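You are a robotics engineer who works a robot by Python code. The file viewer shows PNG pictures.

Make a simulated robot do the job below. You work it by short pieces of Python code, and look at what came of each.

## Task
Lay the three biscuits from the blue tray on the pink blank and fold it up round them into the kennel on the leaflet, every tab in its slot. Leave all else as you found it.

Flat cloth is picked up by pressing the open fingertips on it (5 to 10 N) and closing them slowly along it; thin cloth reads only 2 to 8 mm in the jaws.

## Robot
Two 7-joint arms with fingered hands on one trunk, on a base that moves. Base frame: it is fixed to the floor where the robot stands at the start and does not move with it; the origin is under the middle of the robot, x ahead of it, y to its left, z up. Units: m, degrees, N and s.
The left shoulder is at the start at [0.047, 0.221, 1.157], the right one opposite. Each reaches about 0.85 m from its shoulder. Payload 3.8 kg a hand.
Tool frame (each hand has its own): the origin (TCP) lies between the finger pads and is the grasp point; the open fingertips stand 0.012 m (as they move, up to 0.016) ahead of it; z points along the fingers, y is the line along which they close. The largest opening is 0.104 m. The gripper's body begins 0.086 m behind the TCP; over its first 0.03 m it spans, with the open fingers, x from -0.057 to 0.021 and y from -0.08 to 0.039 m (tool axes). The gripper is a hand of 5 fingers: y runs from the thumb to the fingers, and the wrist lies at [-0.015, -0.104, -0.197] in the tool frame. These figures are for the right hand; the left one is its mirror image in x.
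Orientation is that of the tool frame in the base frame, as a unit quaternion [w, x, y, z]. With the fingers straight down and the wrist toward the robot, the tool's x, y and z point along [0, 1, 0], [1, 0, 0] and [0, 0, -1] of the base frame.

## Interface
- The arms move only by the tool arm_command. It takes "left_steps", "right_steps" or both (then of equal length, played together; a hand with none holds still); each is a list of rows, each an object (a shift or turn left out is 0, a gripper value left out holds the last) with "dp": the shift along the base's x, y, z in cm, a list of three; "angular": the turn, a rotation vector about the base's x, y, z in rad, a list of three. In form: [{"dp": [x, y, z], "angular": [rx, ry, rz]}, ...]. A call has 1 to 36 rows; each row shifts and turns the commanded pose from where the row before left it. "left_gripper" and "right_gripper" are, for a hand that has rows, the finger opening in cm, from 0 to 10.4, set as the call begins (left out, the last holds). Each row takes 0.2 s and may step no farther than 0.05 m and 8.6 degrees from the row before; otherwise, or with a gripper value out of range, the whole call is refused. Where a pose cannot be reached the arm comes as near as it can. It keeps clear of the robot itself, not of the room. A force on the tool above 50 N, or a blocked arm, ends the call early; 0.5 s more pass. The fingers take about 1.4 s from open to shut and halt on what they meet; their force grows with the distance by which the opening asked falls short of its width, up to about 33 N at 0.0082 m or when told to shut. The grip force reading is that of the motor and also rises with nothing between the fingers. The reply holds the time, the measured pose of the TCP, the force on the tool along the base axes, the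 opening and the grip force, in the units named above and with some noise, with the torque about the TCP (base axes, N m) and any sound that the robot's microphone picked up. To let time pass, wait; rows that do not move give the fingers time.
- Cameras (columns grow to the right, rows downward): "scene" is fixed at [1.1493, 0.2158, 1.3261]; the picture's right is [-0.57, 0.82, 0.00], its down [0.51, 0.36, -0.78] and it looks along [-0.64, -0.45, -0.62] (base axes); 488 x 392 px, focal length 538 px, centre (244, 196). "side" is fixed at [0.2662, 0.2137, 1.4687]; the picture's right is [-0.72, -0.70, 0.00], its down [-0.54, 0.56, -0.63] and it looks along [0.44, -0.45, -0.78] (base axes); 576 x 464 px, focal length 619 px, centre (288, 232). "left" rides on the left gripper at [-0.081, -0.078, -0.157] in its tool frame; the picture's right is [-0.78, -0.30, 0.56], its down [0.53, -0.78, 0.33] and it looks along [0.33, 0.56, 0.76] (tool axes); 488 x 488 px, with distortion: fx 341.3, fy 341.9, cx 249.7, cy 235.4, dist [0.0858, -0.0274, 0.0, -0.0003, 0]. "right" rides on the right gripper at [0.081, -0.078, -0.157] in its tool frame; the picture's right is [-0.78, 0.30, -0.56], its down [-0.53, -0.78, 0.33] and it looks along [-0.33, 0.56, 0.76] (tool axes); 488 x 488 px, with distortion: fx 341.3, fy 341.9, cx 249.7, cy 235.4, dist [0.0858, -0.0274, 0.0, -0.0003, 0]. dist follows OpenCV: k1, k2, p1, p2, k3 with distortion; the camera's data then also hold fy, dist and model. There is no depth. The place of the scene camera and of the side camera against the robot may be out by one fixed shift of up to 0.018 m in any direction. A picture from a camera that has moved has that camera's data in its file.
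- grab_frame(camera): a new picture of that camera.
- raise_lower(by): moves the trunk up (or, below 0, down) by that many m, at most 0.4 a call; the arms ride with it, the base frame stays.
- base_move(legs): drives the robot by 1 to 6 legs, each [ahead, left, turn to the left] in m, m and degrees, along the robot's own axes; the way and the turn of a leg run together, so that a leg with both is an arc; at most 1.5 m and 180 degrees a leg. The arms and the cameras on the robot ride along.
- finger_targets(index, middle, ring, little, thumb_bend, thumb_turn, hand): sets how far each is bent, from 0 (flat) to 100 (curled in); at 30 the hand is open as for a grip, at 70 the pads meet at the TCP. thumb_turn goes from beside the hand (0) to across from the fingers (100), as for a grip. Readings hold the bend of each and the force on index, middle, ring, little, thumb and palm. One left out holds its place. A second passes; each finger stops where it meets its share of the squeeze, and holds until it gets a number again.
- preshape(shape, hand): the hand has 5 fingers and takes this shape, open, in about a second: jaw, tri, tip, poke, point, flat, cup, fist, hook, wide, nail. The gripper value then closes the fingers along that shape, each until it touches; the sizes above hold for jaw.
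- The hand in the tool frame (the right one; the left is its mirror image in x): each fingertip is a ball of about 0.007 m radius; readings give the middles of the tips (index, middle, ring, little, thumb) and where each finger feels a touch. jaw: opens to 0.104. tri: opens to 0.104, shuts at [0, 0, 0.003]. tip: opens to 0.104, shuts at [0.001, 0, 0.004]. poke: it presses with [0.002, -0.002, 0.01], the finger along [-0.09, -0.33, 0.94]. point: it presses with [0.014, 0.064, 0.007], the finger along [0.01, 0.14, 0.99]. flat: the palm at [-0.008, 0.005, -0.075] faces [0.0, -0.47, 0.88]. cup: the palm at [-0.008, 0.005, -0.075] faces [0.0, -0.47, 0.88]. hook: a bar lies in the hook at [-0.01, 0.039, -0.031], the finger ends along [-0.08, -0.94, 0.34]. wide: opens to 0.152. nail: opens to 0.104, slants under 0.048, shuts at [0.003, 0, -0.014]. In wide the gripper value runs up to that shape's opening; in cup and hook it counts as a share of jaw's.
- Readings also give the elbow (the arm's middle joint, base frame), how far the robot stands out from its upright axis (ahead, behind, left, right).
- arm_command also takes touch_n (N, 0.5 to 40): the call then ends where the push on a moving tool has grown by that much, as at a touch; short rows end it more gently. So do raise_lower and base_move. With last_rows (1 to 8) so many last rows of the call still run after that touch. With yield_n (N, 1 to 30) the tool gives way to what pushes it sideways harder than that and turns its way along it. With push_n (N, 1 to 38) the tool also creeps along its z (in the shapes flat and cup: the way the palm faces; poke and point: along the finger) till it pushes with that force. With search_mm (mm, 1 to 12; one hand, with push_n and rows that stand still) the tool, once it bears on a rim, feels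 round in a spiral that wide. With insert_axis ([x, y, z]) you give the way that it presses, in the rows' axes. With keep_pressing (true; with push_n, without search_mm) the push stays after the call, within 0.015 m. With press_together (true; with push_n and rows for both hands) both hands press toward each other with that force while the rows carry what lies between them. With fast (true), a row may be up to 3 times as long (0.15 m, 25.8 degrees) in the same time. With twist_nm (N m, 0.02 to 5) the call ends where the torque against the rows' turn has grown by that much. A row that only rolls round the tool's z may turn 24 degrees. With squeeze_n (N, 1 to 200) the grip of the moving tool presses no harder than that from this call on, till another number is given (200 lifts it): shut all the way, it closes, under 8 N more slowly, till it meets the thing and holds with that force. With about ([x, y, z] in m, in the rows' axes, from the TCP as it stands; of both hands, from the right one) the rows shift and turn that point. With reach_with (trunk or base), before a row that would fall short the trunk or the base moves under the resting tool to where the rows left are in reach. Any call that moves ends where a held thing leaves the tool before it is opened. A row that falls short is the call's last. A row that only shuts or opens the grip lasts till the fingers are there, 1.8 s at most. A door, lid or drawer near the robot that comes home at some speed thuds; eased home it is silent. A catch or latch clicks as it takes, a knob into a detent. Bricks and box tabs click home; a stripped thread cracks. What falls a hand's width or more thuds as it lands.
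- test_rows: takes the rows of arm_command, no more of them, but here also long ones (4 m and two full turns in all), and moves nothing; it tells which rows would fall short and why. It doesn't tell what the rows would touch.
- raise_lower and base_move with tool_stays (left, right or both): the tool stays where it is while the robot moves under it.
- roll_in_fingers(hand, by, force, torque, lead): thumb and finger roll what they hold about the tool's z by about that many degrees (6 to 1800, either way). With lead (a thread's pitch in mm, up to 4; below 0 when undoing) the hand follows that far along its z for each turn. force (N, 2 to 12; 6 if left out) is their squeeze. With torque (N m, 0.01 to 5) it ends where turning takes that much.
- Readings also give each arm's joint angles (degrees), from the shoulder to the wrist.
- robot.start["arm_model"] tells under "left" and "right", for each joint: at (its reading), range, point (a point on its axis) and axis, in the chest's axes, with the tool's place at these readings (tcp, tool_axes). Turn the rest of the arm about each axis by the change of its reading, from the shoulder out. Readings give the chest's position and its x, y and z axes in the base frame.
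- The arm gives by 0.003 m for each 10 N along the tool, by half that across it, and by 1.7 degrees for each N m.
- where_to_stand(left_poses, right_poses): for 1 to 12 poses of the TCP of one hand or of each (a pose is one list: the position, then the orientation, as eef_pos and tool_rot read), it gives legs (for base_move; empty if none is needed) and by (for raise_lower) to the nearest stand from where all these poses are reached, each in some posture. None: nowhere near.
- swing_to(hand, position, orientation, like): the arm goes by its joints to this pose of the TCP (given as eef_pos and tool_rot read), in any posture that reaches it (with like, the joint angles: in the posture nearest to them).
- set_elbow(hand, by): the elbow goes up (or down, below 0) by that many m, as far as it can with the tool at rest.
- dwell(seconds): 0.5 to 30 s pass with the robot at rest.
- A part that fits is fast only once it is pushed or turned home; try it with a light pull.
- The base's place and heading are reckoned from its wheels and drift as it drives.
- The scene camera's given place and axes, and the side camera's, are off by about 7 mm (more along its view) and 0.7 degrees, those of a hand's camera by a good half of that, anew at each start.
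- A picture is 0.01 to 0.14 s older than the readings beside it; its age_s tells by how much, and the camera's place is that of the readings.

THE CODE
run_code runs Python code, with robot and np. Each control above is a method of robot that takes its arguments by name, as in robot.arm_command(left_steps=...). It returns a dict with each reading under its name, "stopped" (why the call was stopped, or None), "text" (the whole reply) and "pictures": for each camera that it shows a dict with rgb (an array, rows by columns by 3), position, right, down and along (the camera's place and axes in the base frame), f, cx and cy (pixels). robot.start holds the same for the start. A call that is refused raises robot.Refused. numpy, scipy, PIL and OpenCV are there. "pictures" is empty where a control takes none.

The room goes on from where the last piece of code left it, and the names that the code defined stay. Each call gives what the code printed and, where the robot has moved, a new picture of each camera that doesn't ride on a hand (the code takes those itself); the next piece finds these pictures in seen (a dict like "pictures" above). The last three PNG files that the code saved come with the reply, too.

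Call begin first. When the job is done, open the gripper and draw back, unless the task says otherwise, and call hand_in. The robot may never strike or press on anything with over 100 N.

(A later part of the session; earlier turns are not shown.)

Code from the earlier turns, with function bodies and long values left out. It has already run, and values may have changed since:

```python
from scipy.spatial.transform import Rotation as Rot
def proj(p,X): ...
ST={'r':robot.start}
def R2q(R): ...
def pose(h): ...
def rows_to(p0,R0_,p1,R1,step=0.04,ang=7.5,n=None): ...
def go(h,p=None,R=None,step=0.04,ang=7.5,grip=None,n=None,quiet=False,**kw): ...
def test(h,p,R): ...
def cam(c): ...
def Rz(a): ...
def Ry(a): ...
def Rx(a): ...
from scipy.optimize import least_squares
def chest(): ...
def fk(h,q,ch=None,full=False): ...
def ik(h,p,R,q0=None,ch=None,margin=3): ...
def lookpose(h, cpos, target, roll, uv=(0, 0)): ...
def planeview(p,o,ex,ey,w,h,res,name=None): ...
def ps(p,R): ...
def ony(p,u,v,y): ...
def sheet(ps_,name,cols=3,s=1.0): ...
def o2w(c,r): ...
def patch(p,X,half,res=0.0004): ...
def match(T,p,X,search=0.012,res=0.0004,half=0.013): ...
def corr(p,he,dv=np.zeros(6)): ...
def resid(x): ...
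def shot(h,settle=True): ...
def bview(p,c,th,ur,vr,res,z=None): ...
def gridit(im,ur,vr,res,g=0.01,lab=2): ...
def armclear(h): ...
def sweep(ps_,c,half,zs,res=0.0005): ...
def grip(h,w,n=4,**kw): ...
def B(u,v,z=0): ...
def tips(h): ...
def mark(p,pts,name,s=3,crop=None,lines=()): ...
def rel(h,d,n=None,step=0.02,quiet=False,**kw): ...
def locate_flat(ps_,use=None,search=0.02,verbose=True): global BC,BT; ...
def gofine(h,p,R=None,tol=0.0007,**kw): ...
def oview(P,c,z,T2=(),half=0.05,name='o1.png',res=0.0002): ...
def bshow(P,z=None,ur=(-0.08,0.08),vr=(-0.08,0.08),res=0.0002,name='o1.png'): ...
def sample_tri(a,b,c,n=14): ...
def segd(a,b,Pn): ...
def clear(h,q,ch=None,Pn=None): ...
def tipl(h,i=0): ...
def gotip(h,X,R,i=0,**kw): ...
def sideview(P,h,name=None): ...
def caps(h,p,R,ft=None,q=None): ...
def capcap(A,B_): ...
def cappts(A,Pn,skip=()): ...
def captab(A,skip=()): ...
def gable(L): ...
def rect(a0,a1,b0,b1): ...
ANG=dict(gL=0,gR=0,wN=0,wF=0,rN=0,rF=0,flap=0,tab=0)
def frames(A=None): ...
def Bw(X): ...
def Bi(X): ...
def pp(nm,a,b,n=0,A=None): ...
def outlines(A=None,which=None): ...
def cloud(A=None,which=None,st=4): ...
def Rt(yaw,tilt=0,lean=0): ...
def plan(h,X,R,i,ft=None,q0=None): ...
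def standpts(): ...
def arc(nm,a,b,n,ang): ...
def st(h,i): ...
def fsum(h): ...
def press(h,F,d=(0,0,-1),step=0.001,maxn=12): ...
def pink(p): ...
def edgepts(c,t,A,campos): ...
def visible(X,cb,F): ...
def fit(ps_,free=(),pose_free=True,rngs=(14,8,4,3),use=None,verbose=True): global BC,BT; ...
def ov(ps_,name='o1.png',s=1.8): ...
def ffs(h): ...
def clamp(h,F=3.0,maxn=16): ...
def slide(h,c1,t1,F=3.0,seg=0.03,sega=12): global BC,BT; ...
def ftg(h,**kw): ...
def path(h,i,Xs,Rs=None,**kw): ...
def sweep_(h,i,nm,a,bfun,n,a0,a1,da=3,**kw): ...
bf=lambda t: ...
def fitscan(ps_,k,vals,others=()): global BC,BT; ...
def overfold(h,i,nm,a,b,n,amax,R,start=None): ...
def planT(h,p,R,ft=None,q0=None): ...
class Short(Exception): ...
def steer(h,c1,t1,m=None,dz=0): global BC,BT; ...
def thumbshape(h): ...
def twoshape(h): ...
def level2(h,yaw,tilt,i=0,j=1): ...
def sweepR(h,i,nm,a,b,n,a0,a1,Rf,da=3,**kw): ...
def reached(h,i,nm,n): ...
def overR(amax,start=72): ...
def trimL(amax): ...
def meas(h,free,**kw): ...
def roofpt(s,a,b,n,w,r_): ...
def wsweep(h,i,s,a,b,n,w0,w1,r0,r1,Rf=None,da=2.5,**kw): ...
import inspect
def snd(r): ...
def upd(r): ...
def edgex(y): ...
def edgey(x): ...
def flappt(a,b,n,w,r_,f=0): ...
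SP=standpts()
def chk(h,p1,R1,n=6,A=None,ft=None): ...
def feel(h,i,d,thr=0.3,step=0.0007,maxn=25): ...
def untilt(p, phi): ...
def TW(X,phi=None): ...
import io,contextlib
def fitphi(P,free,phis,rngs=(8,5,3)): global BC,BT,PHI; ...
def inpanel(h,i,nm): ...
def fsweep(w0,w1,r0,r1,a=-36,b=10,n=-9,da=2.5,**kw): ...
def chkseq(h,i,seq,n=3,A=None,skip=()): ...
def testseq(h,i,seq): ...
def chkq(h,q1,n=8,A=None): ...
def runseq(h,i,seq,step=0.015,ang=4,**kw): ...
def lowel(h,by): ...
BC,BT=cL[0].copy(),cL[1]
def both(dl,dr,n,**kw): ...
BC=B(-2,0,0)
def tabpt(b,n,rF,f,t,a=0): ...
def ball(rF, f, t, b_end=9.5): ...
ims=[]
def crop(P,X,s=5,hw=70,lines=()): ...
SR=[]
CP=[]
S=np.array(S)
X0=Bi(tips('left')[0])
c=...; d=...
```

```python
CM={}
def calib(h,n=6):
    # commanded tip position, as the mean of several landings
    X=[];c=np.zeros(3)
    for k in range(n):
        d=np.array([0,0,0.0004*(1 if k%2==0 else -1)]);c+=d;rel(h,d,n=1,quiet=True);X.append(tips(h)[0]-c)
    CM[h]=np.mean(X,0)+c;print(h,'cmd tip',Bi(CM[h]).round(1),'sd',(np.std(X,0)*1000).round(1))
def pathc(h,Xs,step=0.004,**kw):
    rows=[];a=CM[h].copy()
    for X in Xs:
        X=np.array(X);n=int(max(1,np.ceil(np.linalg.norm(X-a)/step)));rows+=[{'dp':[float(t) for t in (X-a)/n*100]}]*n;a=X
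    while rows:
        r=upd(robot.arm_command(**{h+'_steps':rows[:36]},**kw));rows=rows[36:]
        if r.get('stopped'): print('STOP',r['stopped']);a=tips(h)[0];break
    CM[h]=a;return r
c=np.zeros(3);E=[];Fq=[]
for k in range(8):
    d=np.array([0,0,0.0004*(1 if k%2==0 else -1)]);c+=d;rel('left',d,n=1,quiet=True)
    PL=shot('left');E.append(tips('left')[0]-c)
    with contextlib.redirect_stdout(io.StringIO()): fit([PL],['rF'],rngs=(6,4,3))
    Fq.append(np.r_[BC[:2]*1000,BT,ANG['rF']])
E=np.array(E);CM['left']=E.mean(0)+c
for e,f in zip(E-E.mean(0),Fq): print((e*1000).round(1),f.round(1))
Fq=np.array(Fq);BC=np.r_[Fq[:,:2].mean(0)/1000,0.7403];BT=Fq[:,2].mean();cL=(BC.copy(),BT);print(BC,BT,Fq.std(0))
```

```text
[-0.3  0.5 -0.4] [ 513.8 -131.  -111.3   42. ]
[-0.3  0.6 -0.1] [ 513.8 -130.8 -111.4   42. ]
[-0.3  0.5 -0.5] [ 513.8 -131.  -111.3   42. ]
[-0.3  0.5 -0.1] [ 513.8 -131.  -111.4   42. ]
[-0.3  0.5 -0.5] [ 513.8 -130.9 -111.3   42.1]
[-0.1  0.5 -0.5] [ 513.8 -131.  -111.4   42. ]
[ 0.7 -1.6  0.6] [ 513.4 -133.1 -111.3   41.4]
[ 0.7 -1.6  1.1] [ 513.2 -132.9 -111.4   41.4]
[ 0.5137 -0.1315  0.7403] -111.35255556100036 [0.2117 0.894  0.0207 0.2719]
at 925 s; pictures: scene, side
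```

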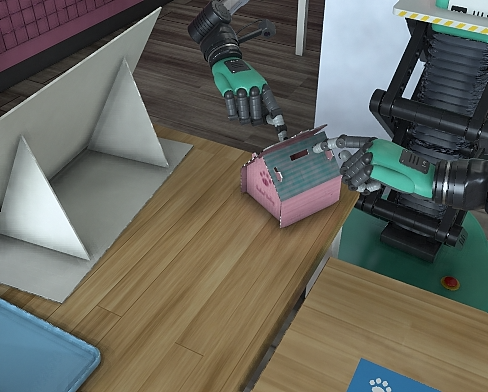

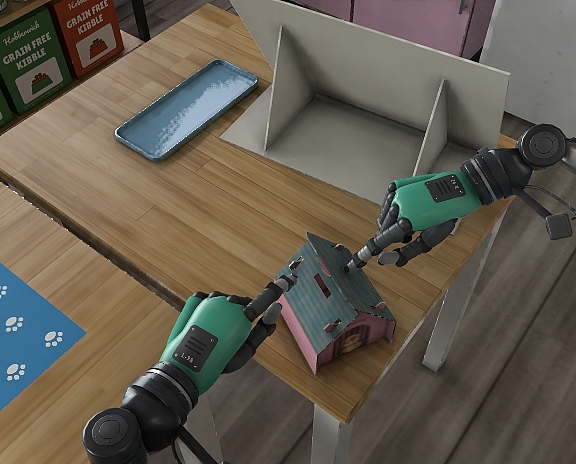

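```python
def look(free=('rF','flap','tab'),rngs=(6,4,3),h='left'):
    global PL
    PL=shot(h);s=io.StringIO()
    with contextlib.redirect_stdout(s): fit([PL],list(free),rngs=rngs)
    r=ST['r'];print(s.getvalue().strip(),'| ffL',r['left_finger forces'][0],'ffR',r['right_finger forces'][0],'tip in tab',inpanel(h,0,'tab'))
    return PL
def crop(P,X,s=4,hw=75,lines=(),pts=()):
    c=proj(P,X).astype(int);x0=int(np.clip(c[0]-hw,0,488-2*hw));y0=int(np.clip(c[1]-hw,0,488-2*hw))
    return mark(P,pts,None,s,(x0,y0,x0+2*hw,y0+2*hw),lines)
def tabov(P): return crop(P,B(-12,-22,118),4,75,outlines(None,['flap','tab'])[1:])
ANG.update(rF=42,flap=0,tab=0)
look(('rF',));CM['left']=tips('left')[0]
pathc('left',[B(-50,0,160),Bw(tabpt(8,-16,42,0,0))])
look(('rF',));CM['left']=tips('left')[0];b0=(BC.copy(),BT)
ims=[]
for a_ in [(42,0,0),(45.5,0,0),(45.5,4,10),(45.5,7,22)]:
    BC,BT=b0[0].copy(),b0[1]
    pathc('left',[Bw(tabpt(8,-7.7,*a_))],step=0.002);ANG.update(rF=a_[0],flap=a_[1],tab=a_[2]);print(a_,end=' ')
    P=look();ims.append(tabov(P))
sheet(ims,'s.png',2,1.4)
```

```text
fit [ 0.5131 -0.1326] -111.39 {'rF': (41.3, 16, 16)} inl 113 / 126 | ffL 0.1 ffR 0.0 tip in tab [ 2.7 29.2 34.2]
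fit [ 0.5136 -0.1322] -111.43 {'rF': (42.0, 24, 25)} inl 128 / 134 | ffL 0.0 ffR 0.1 tip in tab [ -1.    7.1 -14.8]
(42, 0, 0) fit [ 0.5129 -0.1308] -111.37 {'rF': (42.7, 22, 23), 'flap': (-3.4, 23, 24), 'tab': (5.7, 4, 4)} inl 131 / 135 | ffL 0.2 ffR 0.0 tip in tab [ 1.6  8.3 -7.5]
(45.5, 0, 0) fit [ 0.5138 -0.1314] -110.92 {'rF': (44.7, 20, 20), 'flap': (-3.1, 18, 23), 'tab': (7.7, 4, 4)} inl 119 / 130 | ffL 0.2 ffR 0.0 tip in tab [ 0.1  6.5 -6.7]
(45.5, 4, 10) fit [ 0.5158 -0.1295] -111.7 {'rF': (45.2, 20, 20), 'flap': (-1.7, 17, 22), 'tab': (8.7, 4, 4)} inl 119 / 127 | ffL 0.0 ffR 0.0 tip in tab [-1.6  7.4 -6.6]
(45.5, 7, 22) fit [ 0.5147 -0.1282] -111.82 {'rF': (45.6, 16, 16), 'flap': (1.9, 15, 20), 'tab': (10.5, 3, 3)} inl 114 / 121 | ffL 1.0 ffR 0.0 tip in tab [-1.   7.8 -6.1]
at 936 s; pictures: scene, side, s.png
```

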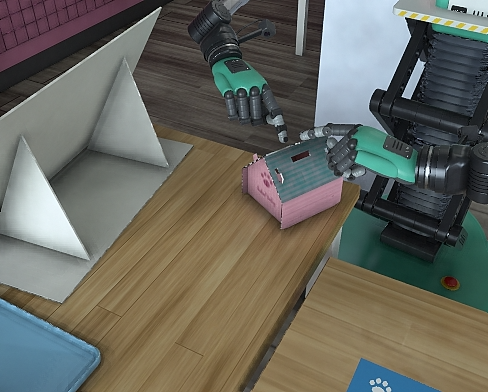

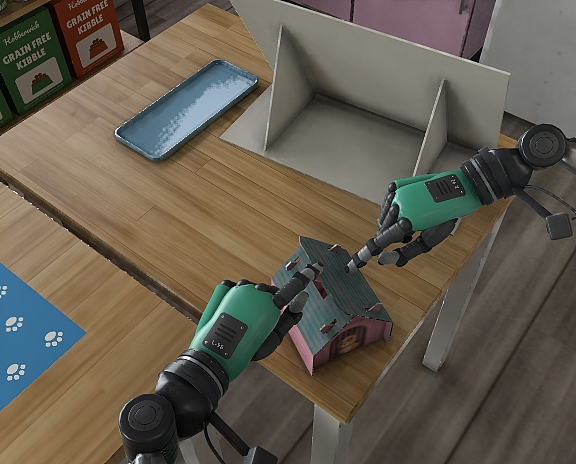

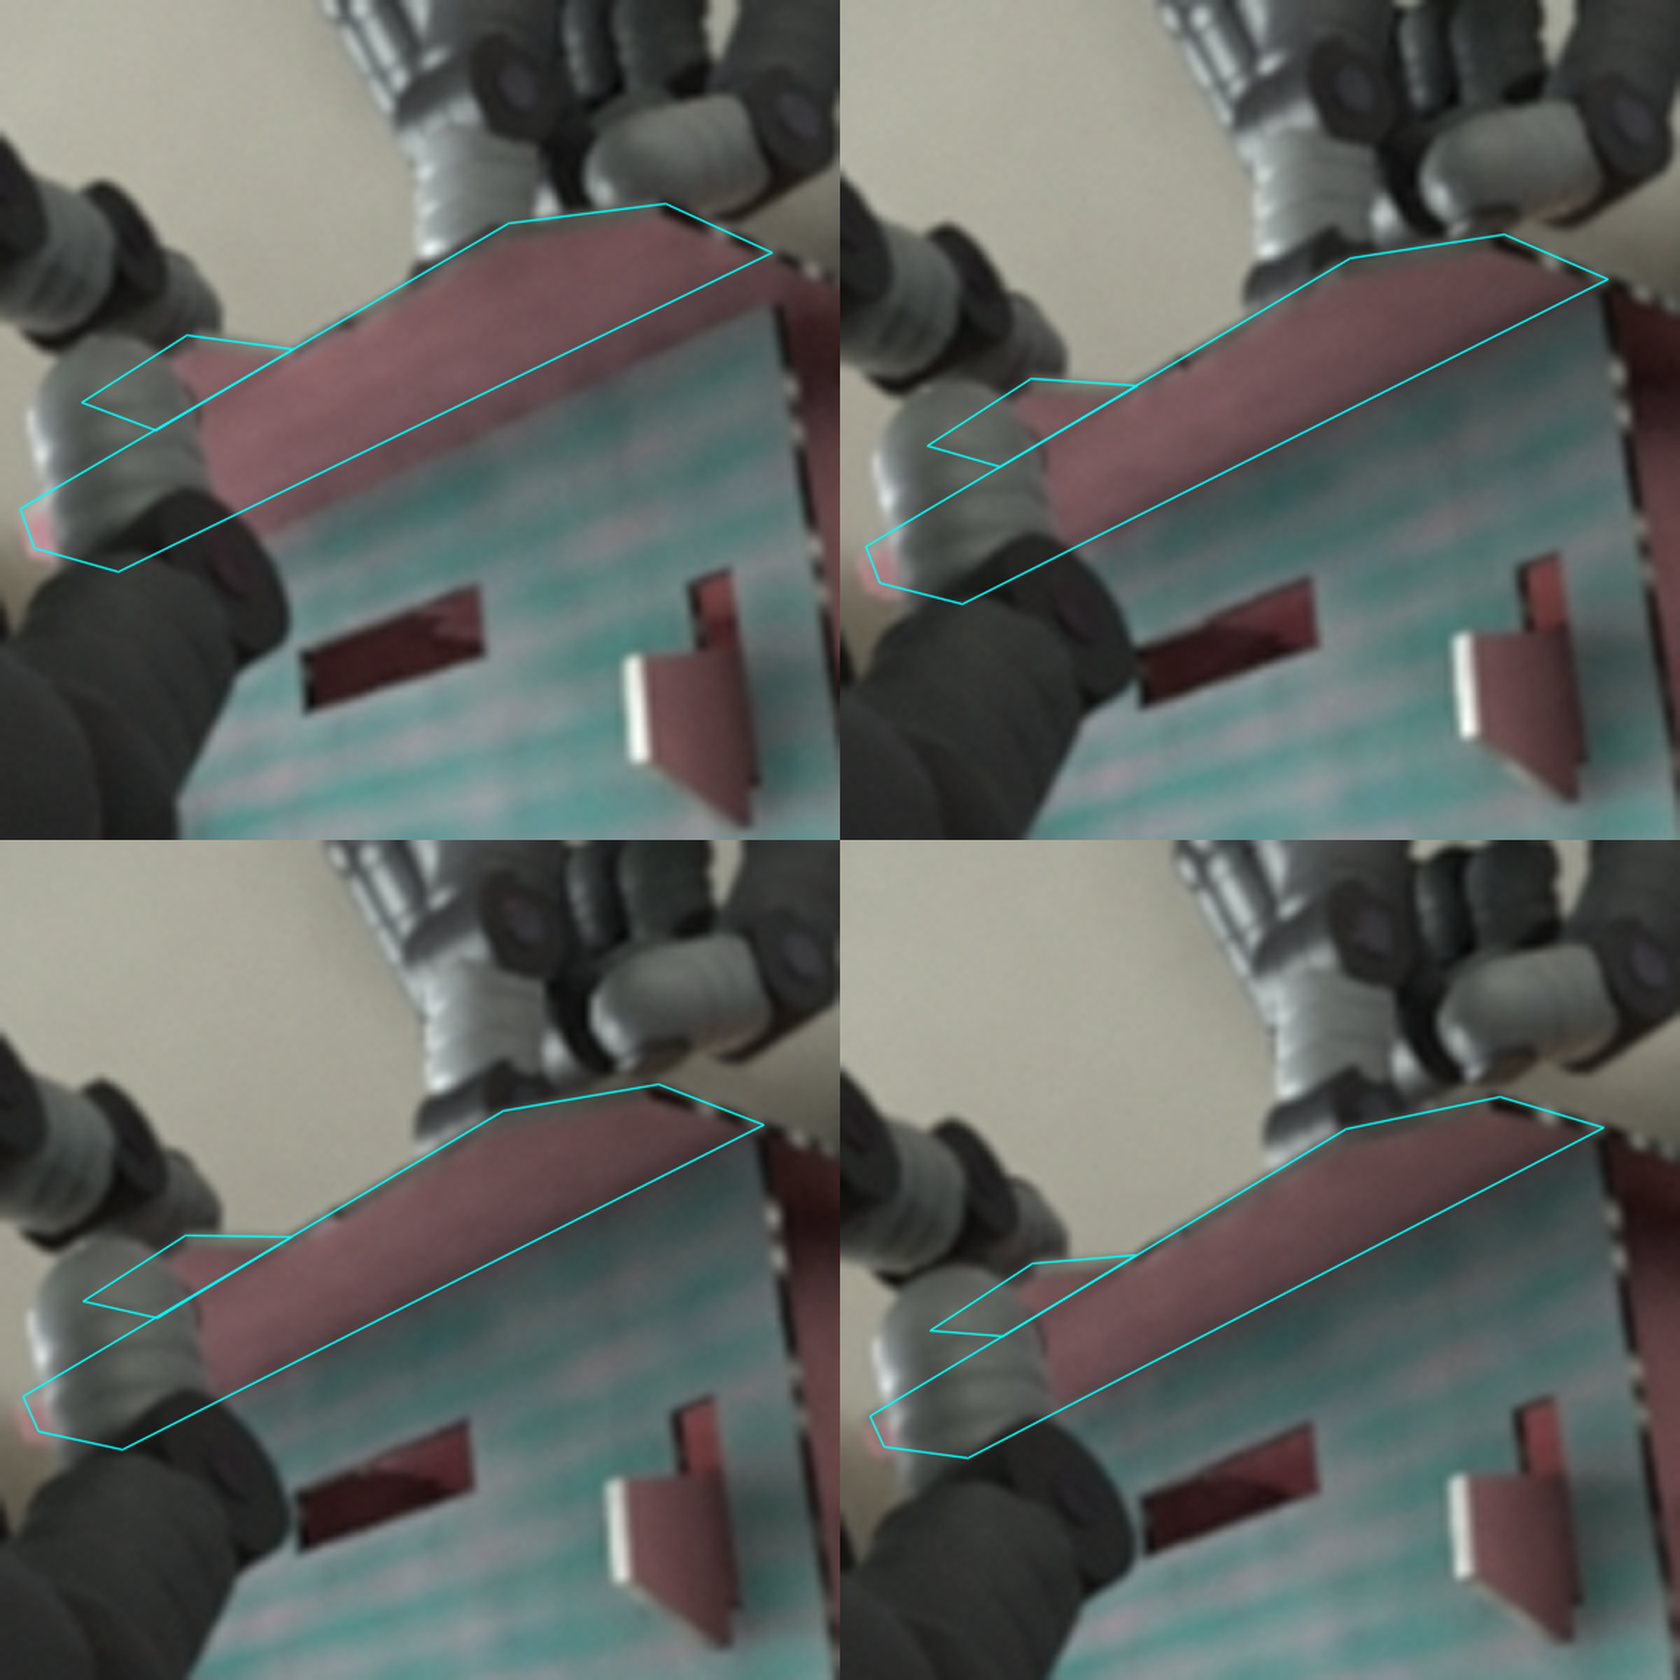

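```python
ims=[]
for k in range(4):
    pathc('left',[CM['left']+[0,0,-0.0022]],step=0.001);ANG['tab']+=8;ANG['flap']+=2
    P=look();ims.append(tabov(P))
sheet(ims,'s.png',2,1.4)
```

```text
fit [ 0.5144 -0.1265] -111.2 {'rF': (45.4, 18, 20), 'flap': (6.3, 21, 24), 'tab': (5.2, 3, 3)} inl 110 / 118 | ffL 0.7 ffR 0.0 tip in tab [ 1.4  4.  -6.3]
fit [ 0.5155 -0.1246] -111.39 {'rF': (45.7, 19, 19), 'flap': (8.5, 22, 22), 'tab': (3.6, 3, 3)} inl 103 / 110 | ffL 1.3 ffR 0.0 tip in tab [ 1.7  1.6 -6.8]
fit [ 0.514  -0.1243] -111.34 {'rF': (44.4, 13, 14), 'flap': (20.4, 17, 21), 'tab': (-7.0, 2, 2)} inl 89 / 109 | ffL 1.2 ffR 0.0 tip in tab [ 3.1  2.1 -5.9]
fit [ 0.5161 -0.1253] -111.21 {'rF': (45.2, 11, 14), 'flap': (19.3, 19, 21), 'tab': (-9.1, 2, 2)} inl 86 / 108 | ffL 1.8 ffR 0.0 tip in tab [ 0.4  1.5 -6.7]
at 942 s; pictures: scene, side, s.png
```

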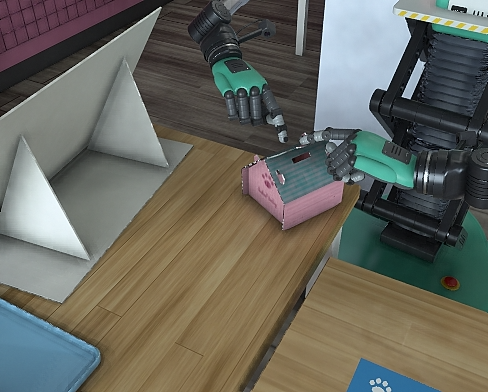

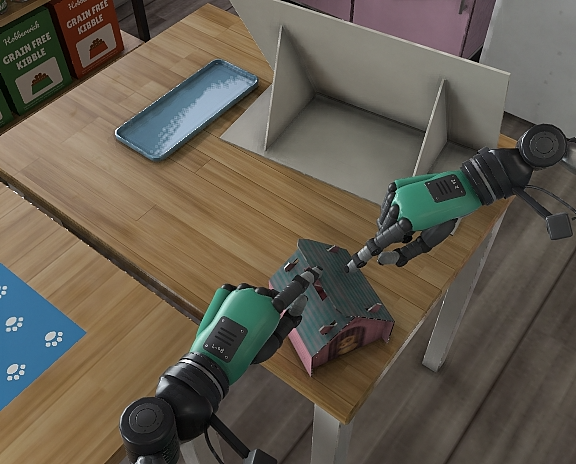

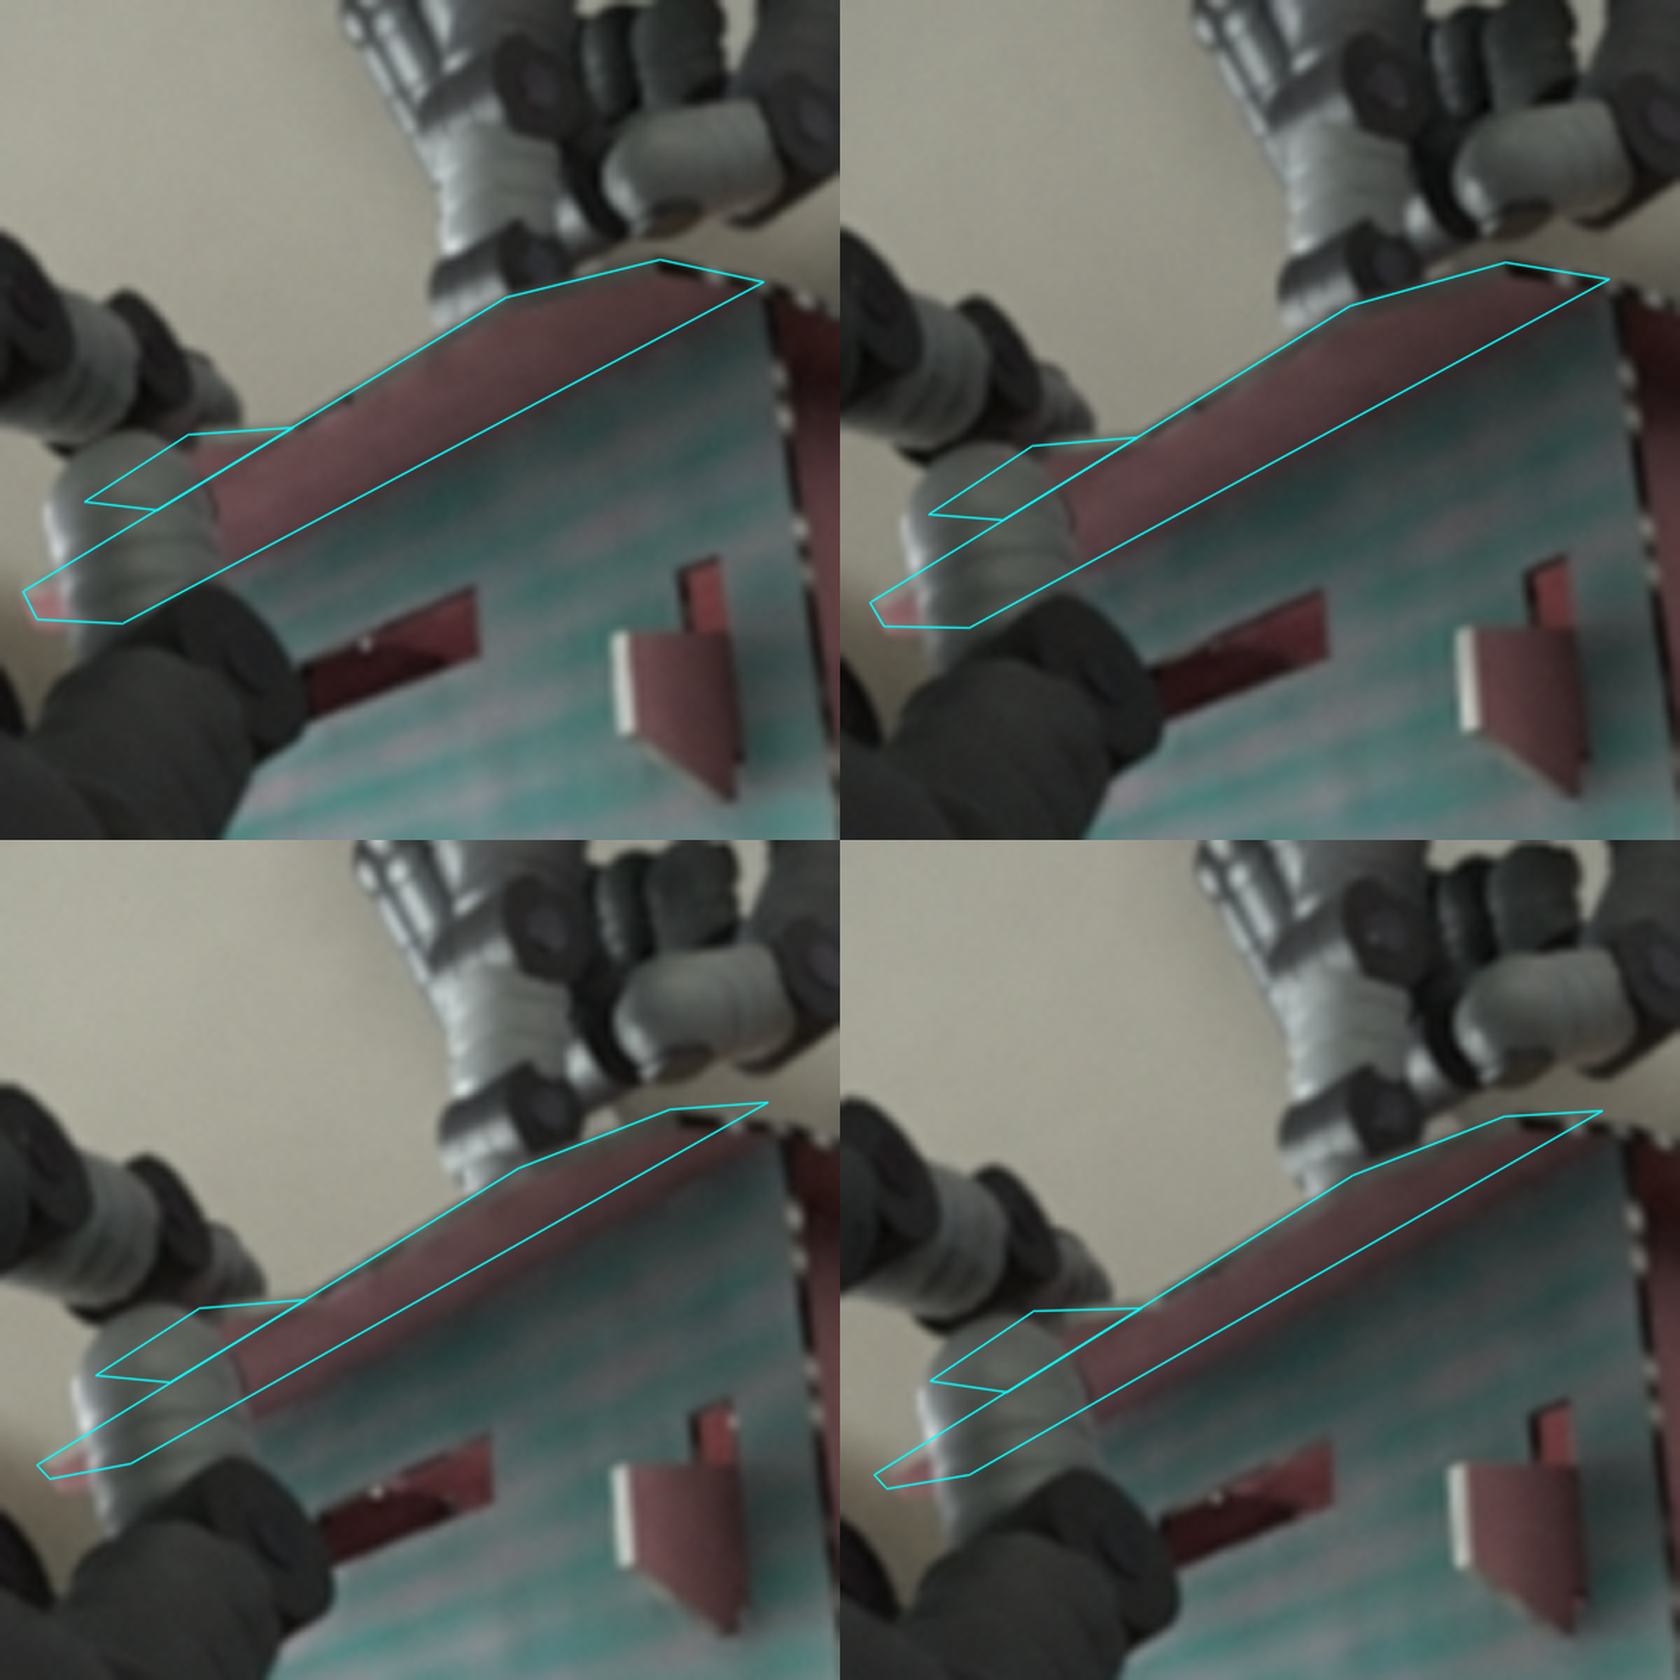

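```python
pathc('left',[CM['left']+[0,0,0.012],CM['left']+[0,0,0.028]],step=0.003)
ANG.update(rF=42,flap=8,tab=3)
P=look();im1=tabov(P);CM['left']=tips('left')[0]
pathc('left',[B(-62,0,158),B(-62,0,118)],step=0.01)
P=look();im2=tabov(P);CM['left']=tips('left')[0]
sheet([im1,im2],'s.png',2,1.5)
# plan the right finger over the flap
for tl in (-25,-15,-5):
  q0=None
  for a_ in [(42,5,0),(45.5,12,35),(45.5,12,75)]:
    X=Bw(tabpt(9,-7.7,*a_));P_=plan('right',X,Rt(168,tl),0,None,q0);q0=P_['q'];A={'rF':a_[0],'flap':a_[1],'tab':a_[2]}
    print(tl,a_,P_['e'],cappts(P_['C'],cloud(A,['rF','flap'])),cappts(P_['C'],SP),np.round(q0))
```

```text
fit [ 0.515  -0.1268] -111.2 {'rF': (42.4, 26, 26), 'flap': (-1.5, 17, 19), 'tab': (7.9, 9, 10)} inl 132 / 138 | ffL 0.0 ffR 0.1 tip in tab [  1.3  20.7 -12.7]
fit [ 0.5147 -0.1269] -111.3 {'rF': (41.4, 9, 9), 'flap': (-0.9, 27, 33), 'tab': (9.7, 9, 12)} inl 98 / 116 | ffL 0.0 ffR 0.0 tip in tab [-3.3 25.5 44.3]
-25 (42, 5, 0) 0.0 (0.006, 'index') (0.066, 'wrist') [ 24.  44. -22. 103.  86. -49. -44.]
-25 (45.5, 12, 35) 0.0 (0.007, 'index') (0.075, 'wrist') [ 25.  41. -24. 101.  84. -48. -44.]
-25 (45.5, 12, 75) 0.0 (0.006, 'index') (0.078, 'wrist') [ 25.  41. -25. 100.  83. -47. -45.]
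-15 (42, 5, 0) 0.0 (0.006, 'index') (0.076, 'wrist') [ 31.  44. -26. 104.  76. -58. -32.]
-15 (45.5, 12, 35) 0.0 (0.007, 'index') (0.083, 'wrist') [ 32.  42. -28. 102.  74. -57. -32.]
-15 (45.5, 12, 75) 0.0 (0.006, 'index') (0.084, 'wrist') [ 32.  41. -28. 102.  74. -57. -33.]
-5 (42, 5, 0) 0.0 (0.006, 'index') (0.101, 'wrist') [ 39.  42. -30. 103.  70. -70. -25.]
-5 (45.5, 12, 35) 0.0 (0.007, 'index') (0.107, 'wrist') [ 40.  40. -32. 102.  68. -69. -24.]
-5 (45.5, 12, 75) 0.0 (0.007, 'index') (0.107, 'wrist') [ 39.  39. -32. 101.  67. -68. -25.]
at 948 s; pictures: scene, side, s.png
```

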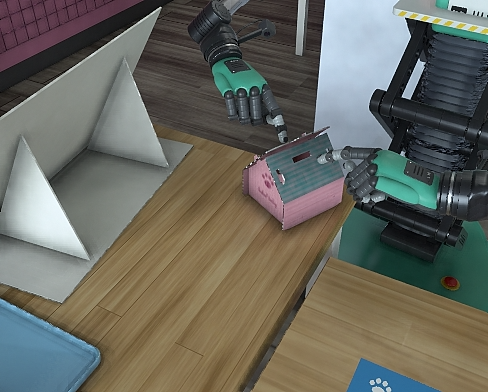

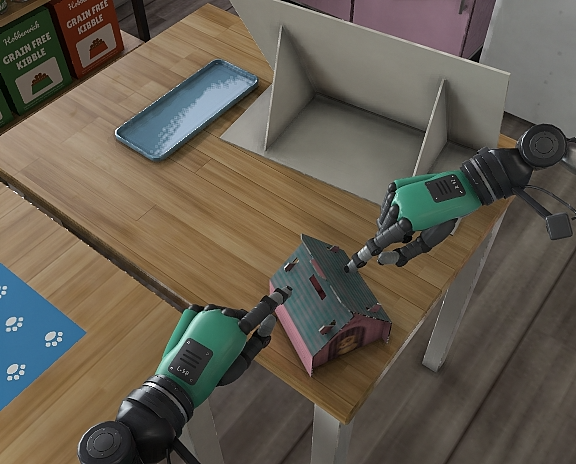

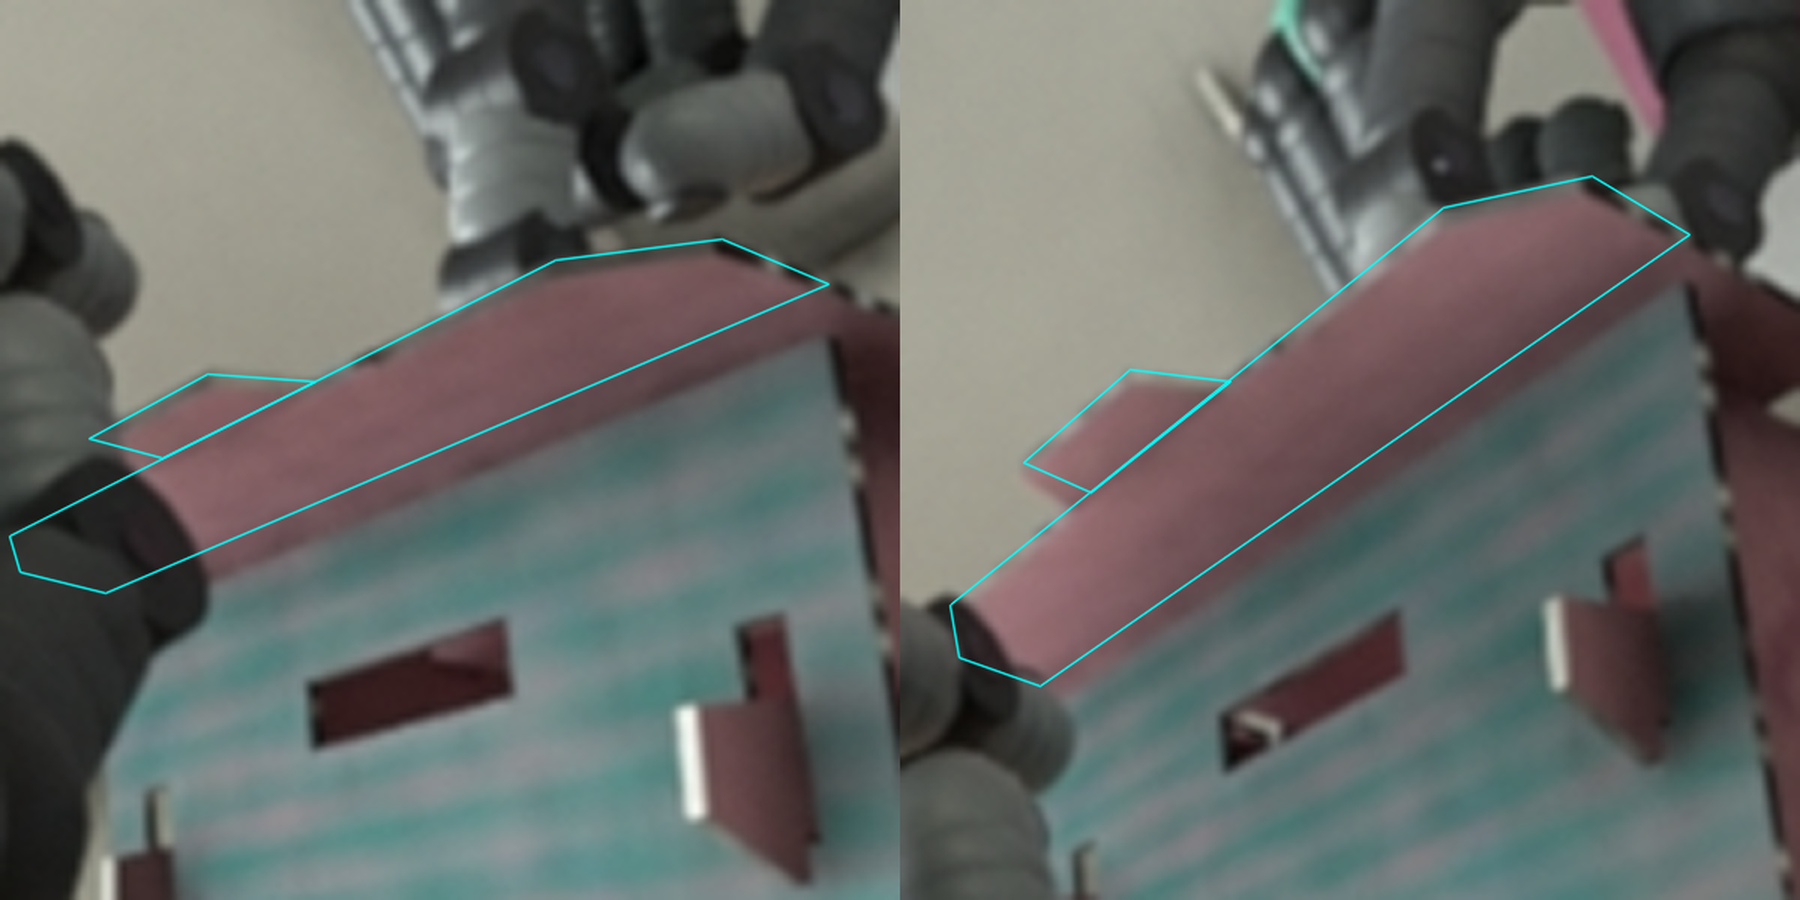

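```python
ANG.update(rF=42,flap=0,tab=4)
P=look(('rF',));CM['left']=tips('left')[0];b0=(BC.copy(),BT)
pathc('left',[roofpt('N',0,43,-20,90,42),roofpt('N',0,43,-7.8,90,42)]);st('left',0)
Rr_=Rt(168,-15)
runseq('right',0,[(B(25,0,135),Rt(169,-22)),(Bw(tabpt(9,-22,42,0,4)),Rr_)],step=0.01,ang=3)
def calib(h,n=8):
    X=[];c=np.zeros(3)
    for k in range(n):
        d=np.array([0,0,0.002*(1 if k%2==0 else -1)]);c+=d;rel(h,d,n=1,quiet=True);X.append(tips(h)[0]-c)
    CM[h]=np.mean(X,0)+c;print(h,'cmd tip',Bi(CM[h]).round(1),'sd',(np.std(X,0)*1000).round(1))
calib('right')
BC,BT=b0[0].copy(),b0[1]
PR=shot('right');PL=shot('left')
PR['position']=PR['position']+(CM['right']-tips('right')[0]);PL['position']=PL['position']+(CM['left']-tips('left')[0])
ims=[crop(P,B(-10,-10,125),5,90,outlines(None,['flap','tab','rF'])[1:],[CM['right']]) for P in (PR,PL)]
sheet(ims,'s.png',2,1.0)
```

```text
fit [ 0.5149 -0.1273] -111.22 {'rF': (41.3, 14, 14)} inl 104 / 117 | ffL 0.0 ffR 0.0 tip in tab [-3.5 21.8 46.4]
left tip [-31.6   2.5  93.6] F(u,v,z) [-0.6  0.2  0.3] ff [0.3, 0.1, 0.0, 0.1, 0.0, 0.1] 
right [ -4.2   0.9 155.7] [32.2, 48.8, -26.9, 106.1, 79.9, -56.7, -31.2] [0.1329, -0.4551, 0.983]
right cmd tip [ -5.5   0.8 155.1] sd [0.7 0.7 0.3]
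at 959 s; pictures: scene, side, s.png
```

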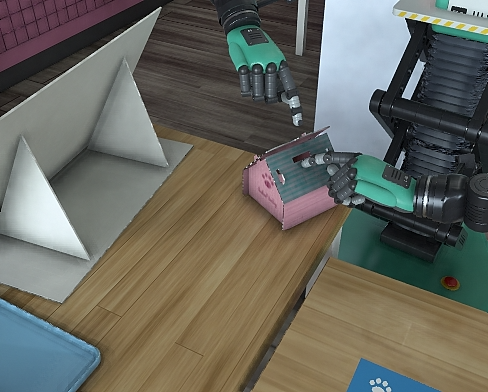

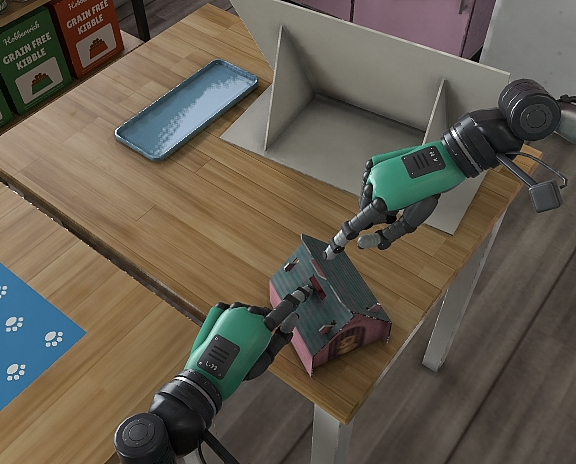

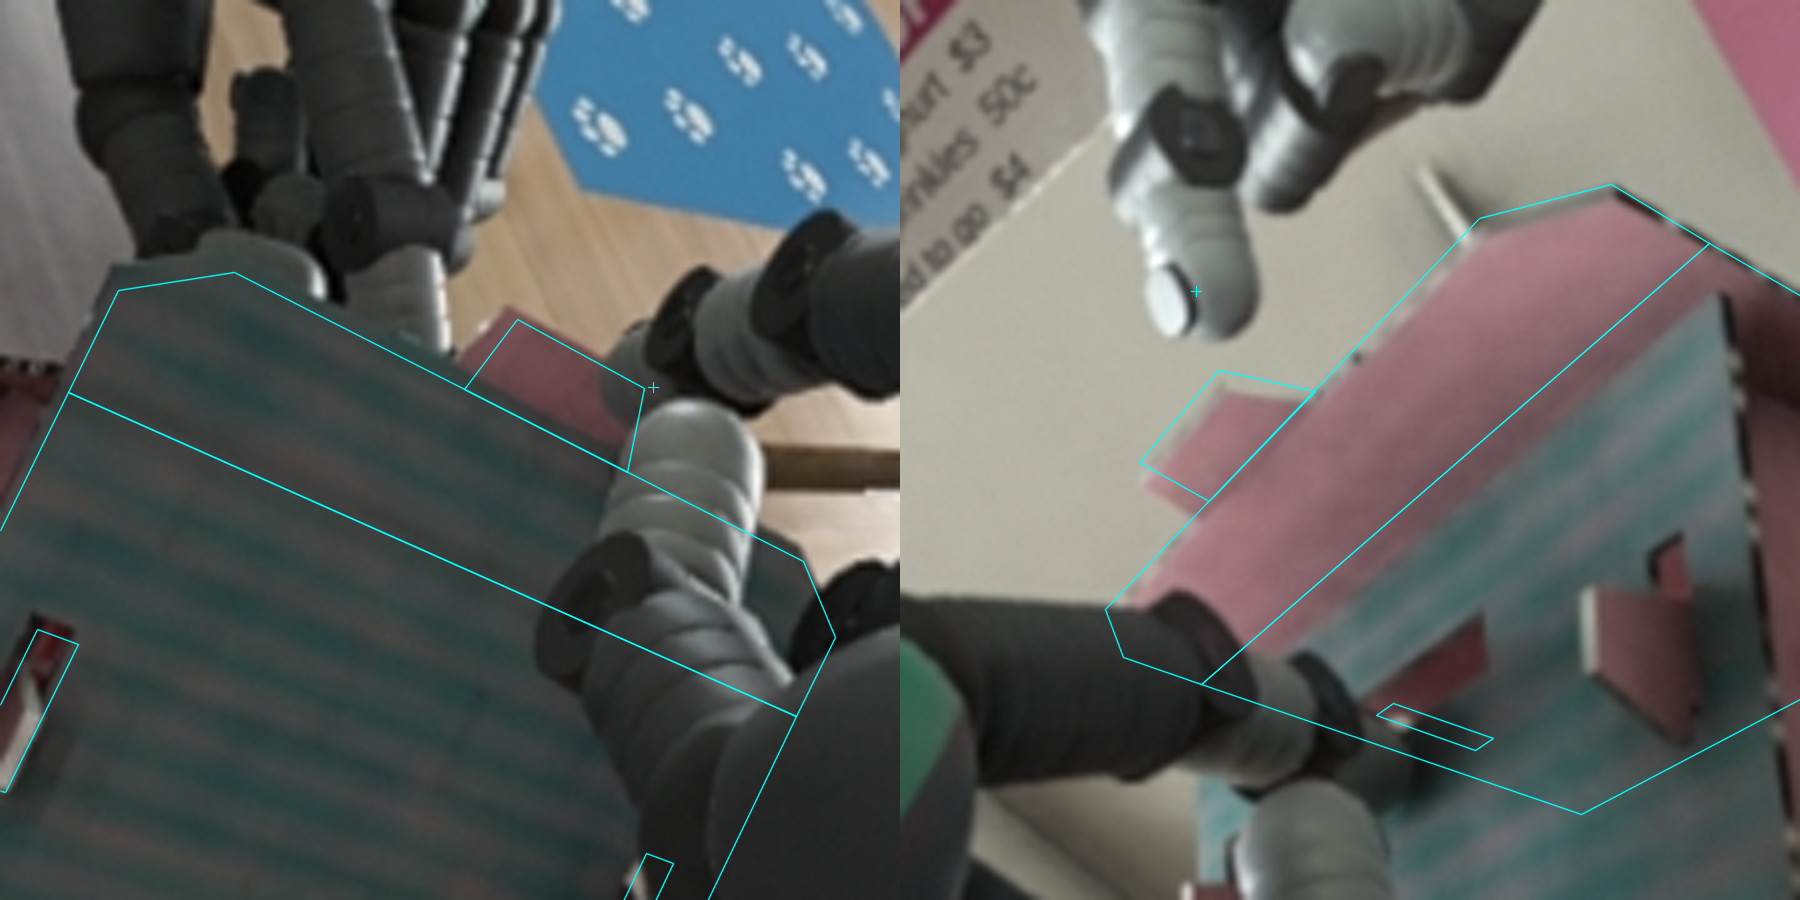

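```python
DU=np.array([-1.8,0,0])
def lookR(free=('rF','flap'),rngs=(6,4,3)):
    # static left camera; returns right tip in the tab's hinge frame
    global PL
    PL=shot('left');PL['position']=PL['position']+(CM['left']-tips('left')[0]);s=io.StringIO()
    with contextlib.redirect_stdout(s): fit([PL],list(free),rngs=rngs)
    o,ea,eb,en=frames({'tab':0})['tab'];X=Bi(CM['right'])-DU-o;rr=np.hypot(X@eb,X@en)
    t=np.degrees(np.arctan2(X@en,X@eb)+np.arcsin(min(1,7.7/rr)));ANG['tab']=t;r=ST['r']
    print(s.getvalue().strip(),'| ffL',r['left_finger forces'][0],'ffR',r['right_finger forces'][0],'tab',round(t),'b',round(np.sqrt(max(rr*rr-7.7**2,0)),1))
    return PL
def dual():
    PR=shot('right',False)
    return [crop(PR,B(-15,-5,125),3,75),crop(PL,B(-15,-15,122),3,75,outlines(None,['flap','tab'])[1:])]
ims=[]
for a_ in [(42,0,4),(45,0,8),(45.5,4,14),(45.5,7,24)]:
    pathc('right',[Bw(tabpt(9,-7.7,*a_)+DU)],step=0.002);ANG.update(rF=a_[0],flap=a_[1],tab=a_[2])
    lookR();ims+=dual()
sheet(ims,'s.png',4,1.05)
```

```text
fit [ 0.5132 -0.1241] -111.02 {'rF': (41.4, 13, 17), 'flap': (4.6, 23, 25)} inl 103 / 114 | ffL 0.0 ffR 0.0 tab -15 b 9.7
fit [ 0.5131 -0.1239] -111.02 {'rF': (45.8, 9, 9), 'flap': (0.0, 14, 20)} inl 85 / 97 | ffL 0.1 ffR 0.4 tab -2 b 10.1
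fit [ 0.5142 -0.1223] -111.83 {'rF': (46.8, 8, 12), 'flap': (4.8, 16, 19)} inl 72 / 95 | ffL 0.1 ffR 0.5 tab -10 b 10.3
fit [ 0.513 -0.121] -111.99 {'rF': (47.7, 12, 12), 'flap': (4.3, 8, 16)} inl 71 / 92 | ffL 0.7 ffR 0.8 tab 6 b 9.8
at 967 s; pictures: scene, side, s.png
```

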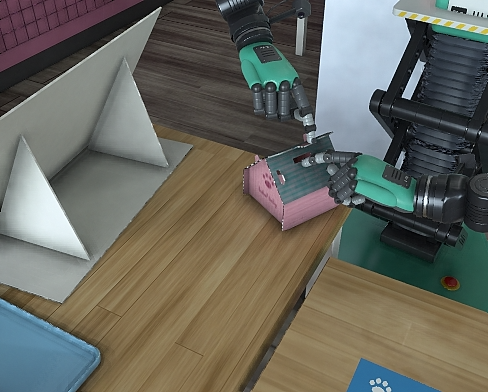

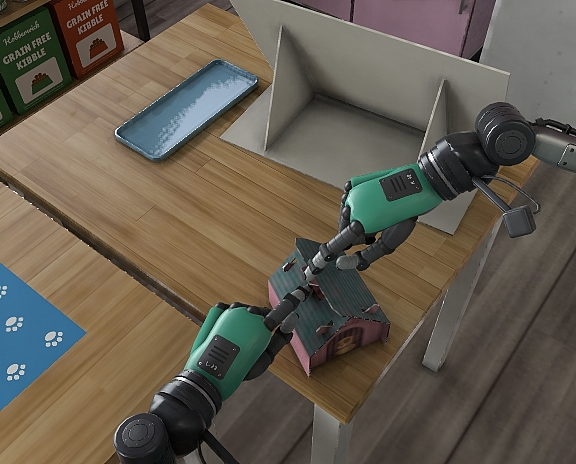

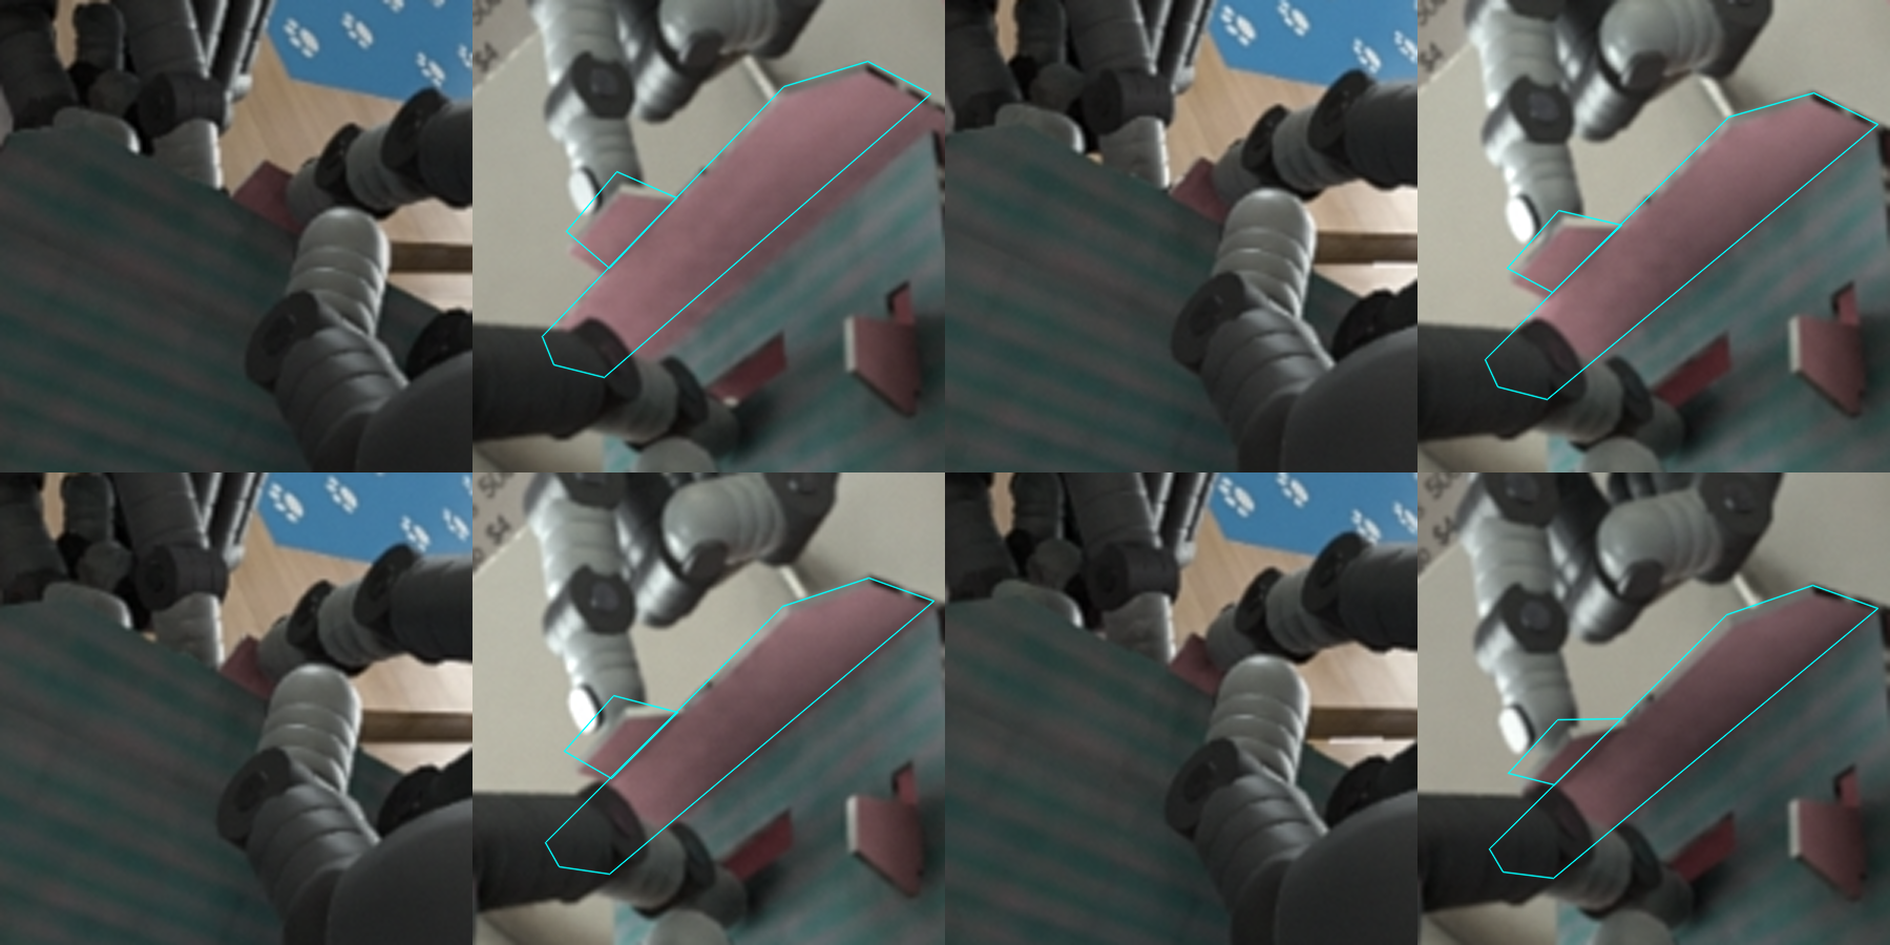

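```python
from scipy.ndimage import map_coordinates,gaussian_filter
BC,BT=b0[0].copy(),b0[1]
def cshot(h,settle=False):
    P=shot(h,settle);P['position']=P['position']+(CM[h]-tips(h)[0]);pink(P);return P
def edgeobs(P,uz,vs,ch,sign,rng=9):
    X=Bw([(uz[0],v,uz[1]) for v in vs]);uv=proj(P,X);t=uv[-1]-uv[0];t/=np.linalg.norm(t);n=np.array([-t[1],t[0]])
    if (proj(P,B(uz[0]-3,vs[0],uz[1]+5))-uv[0])@n<0: n=-n      # n points out of the flap, upward
    ss=np.arange(-rng,rng+.01,.25);I=P['lab'][...,ch]
    pr=np.median([map_coordinates(I,[p[1]+ss*n[1],p[0]+ss*n[0]],order=1) for p in uv],0)
    g=gaussian_filter(np.gradient(pr),2)*sign;k=int(np.argmax(g));return uv.mean(0)+ss[k]*n,n,float(g[k]*4),float(np.mean(vs))
def hinge2(uz,PL,PR):
    vs=np.arange(-44,-19,3.);ob=[(PL,edgeobs(PL,uz,vs,1,-1),(-0.45,-0.55)),(PR,edgeobs(PR,uz,vs,0,1),(0.45,0.55))]
    f=lambda x:[(proj(P,B(x[0]+o[0],e[3],x[1]+o[1]))-e[0])@e[1] for P,e,o in ob]
    x=least_squares(f,uz).x;return x,[round(e[2],1) for _,e,_ in ob]
def tabstate(uz):
    global PL,PR
    PL=cshot('left',True);PR=cshot('right')
    for it in range(2): uz,q=hinge2(uz,PL,PR)
    X=Bi(CM['right'])[[0,2]]-uz;rr=np.linalg.norm(X);ang=np.degrees(np.arctan2(X[1],X[0]))%360+np.degrees(np.arcsin(min(1,7.7/rr)));r=ST['r']
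    print('hinge',uz.round(1),q,'tab dir',round(ang),'b',round(np.sqrt(max(rr*rr-7.7**2,0)),1),'ffL',r['left_finger forces'][0],'ffR',r['right_finger forces'][0])
    return uz,ang
def dual2(uz,ang):
    e=np.array([np.cos(np.radians(ang)),np.sin(np.radians(ang))]);T=uz+12*e
    ln=[Bw([(uz[0],-50,uz[1]),(uz[0],-14.5,uz[1]),(T[0],-11.5,T[1]),(T[0],11.5,T[1]),(uz[0],14.5,uz[1])])]
    return [crop(P,B(-20,-10,125),5,45,ln) for P in (PR,PL)]
uz,ang=tabstate(np.array([-24.,127.]))
sheet(dual2(uz,ang),'s.png',2,2)
```

```text
hinge [-46.8 120.1] [3.8, 1.3] tab dir 74 b 18.7 ffL 0.5 ffR 0.7
at 967 s; pictures: scene, side, s.png
```

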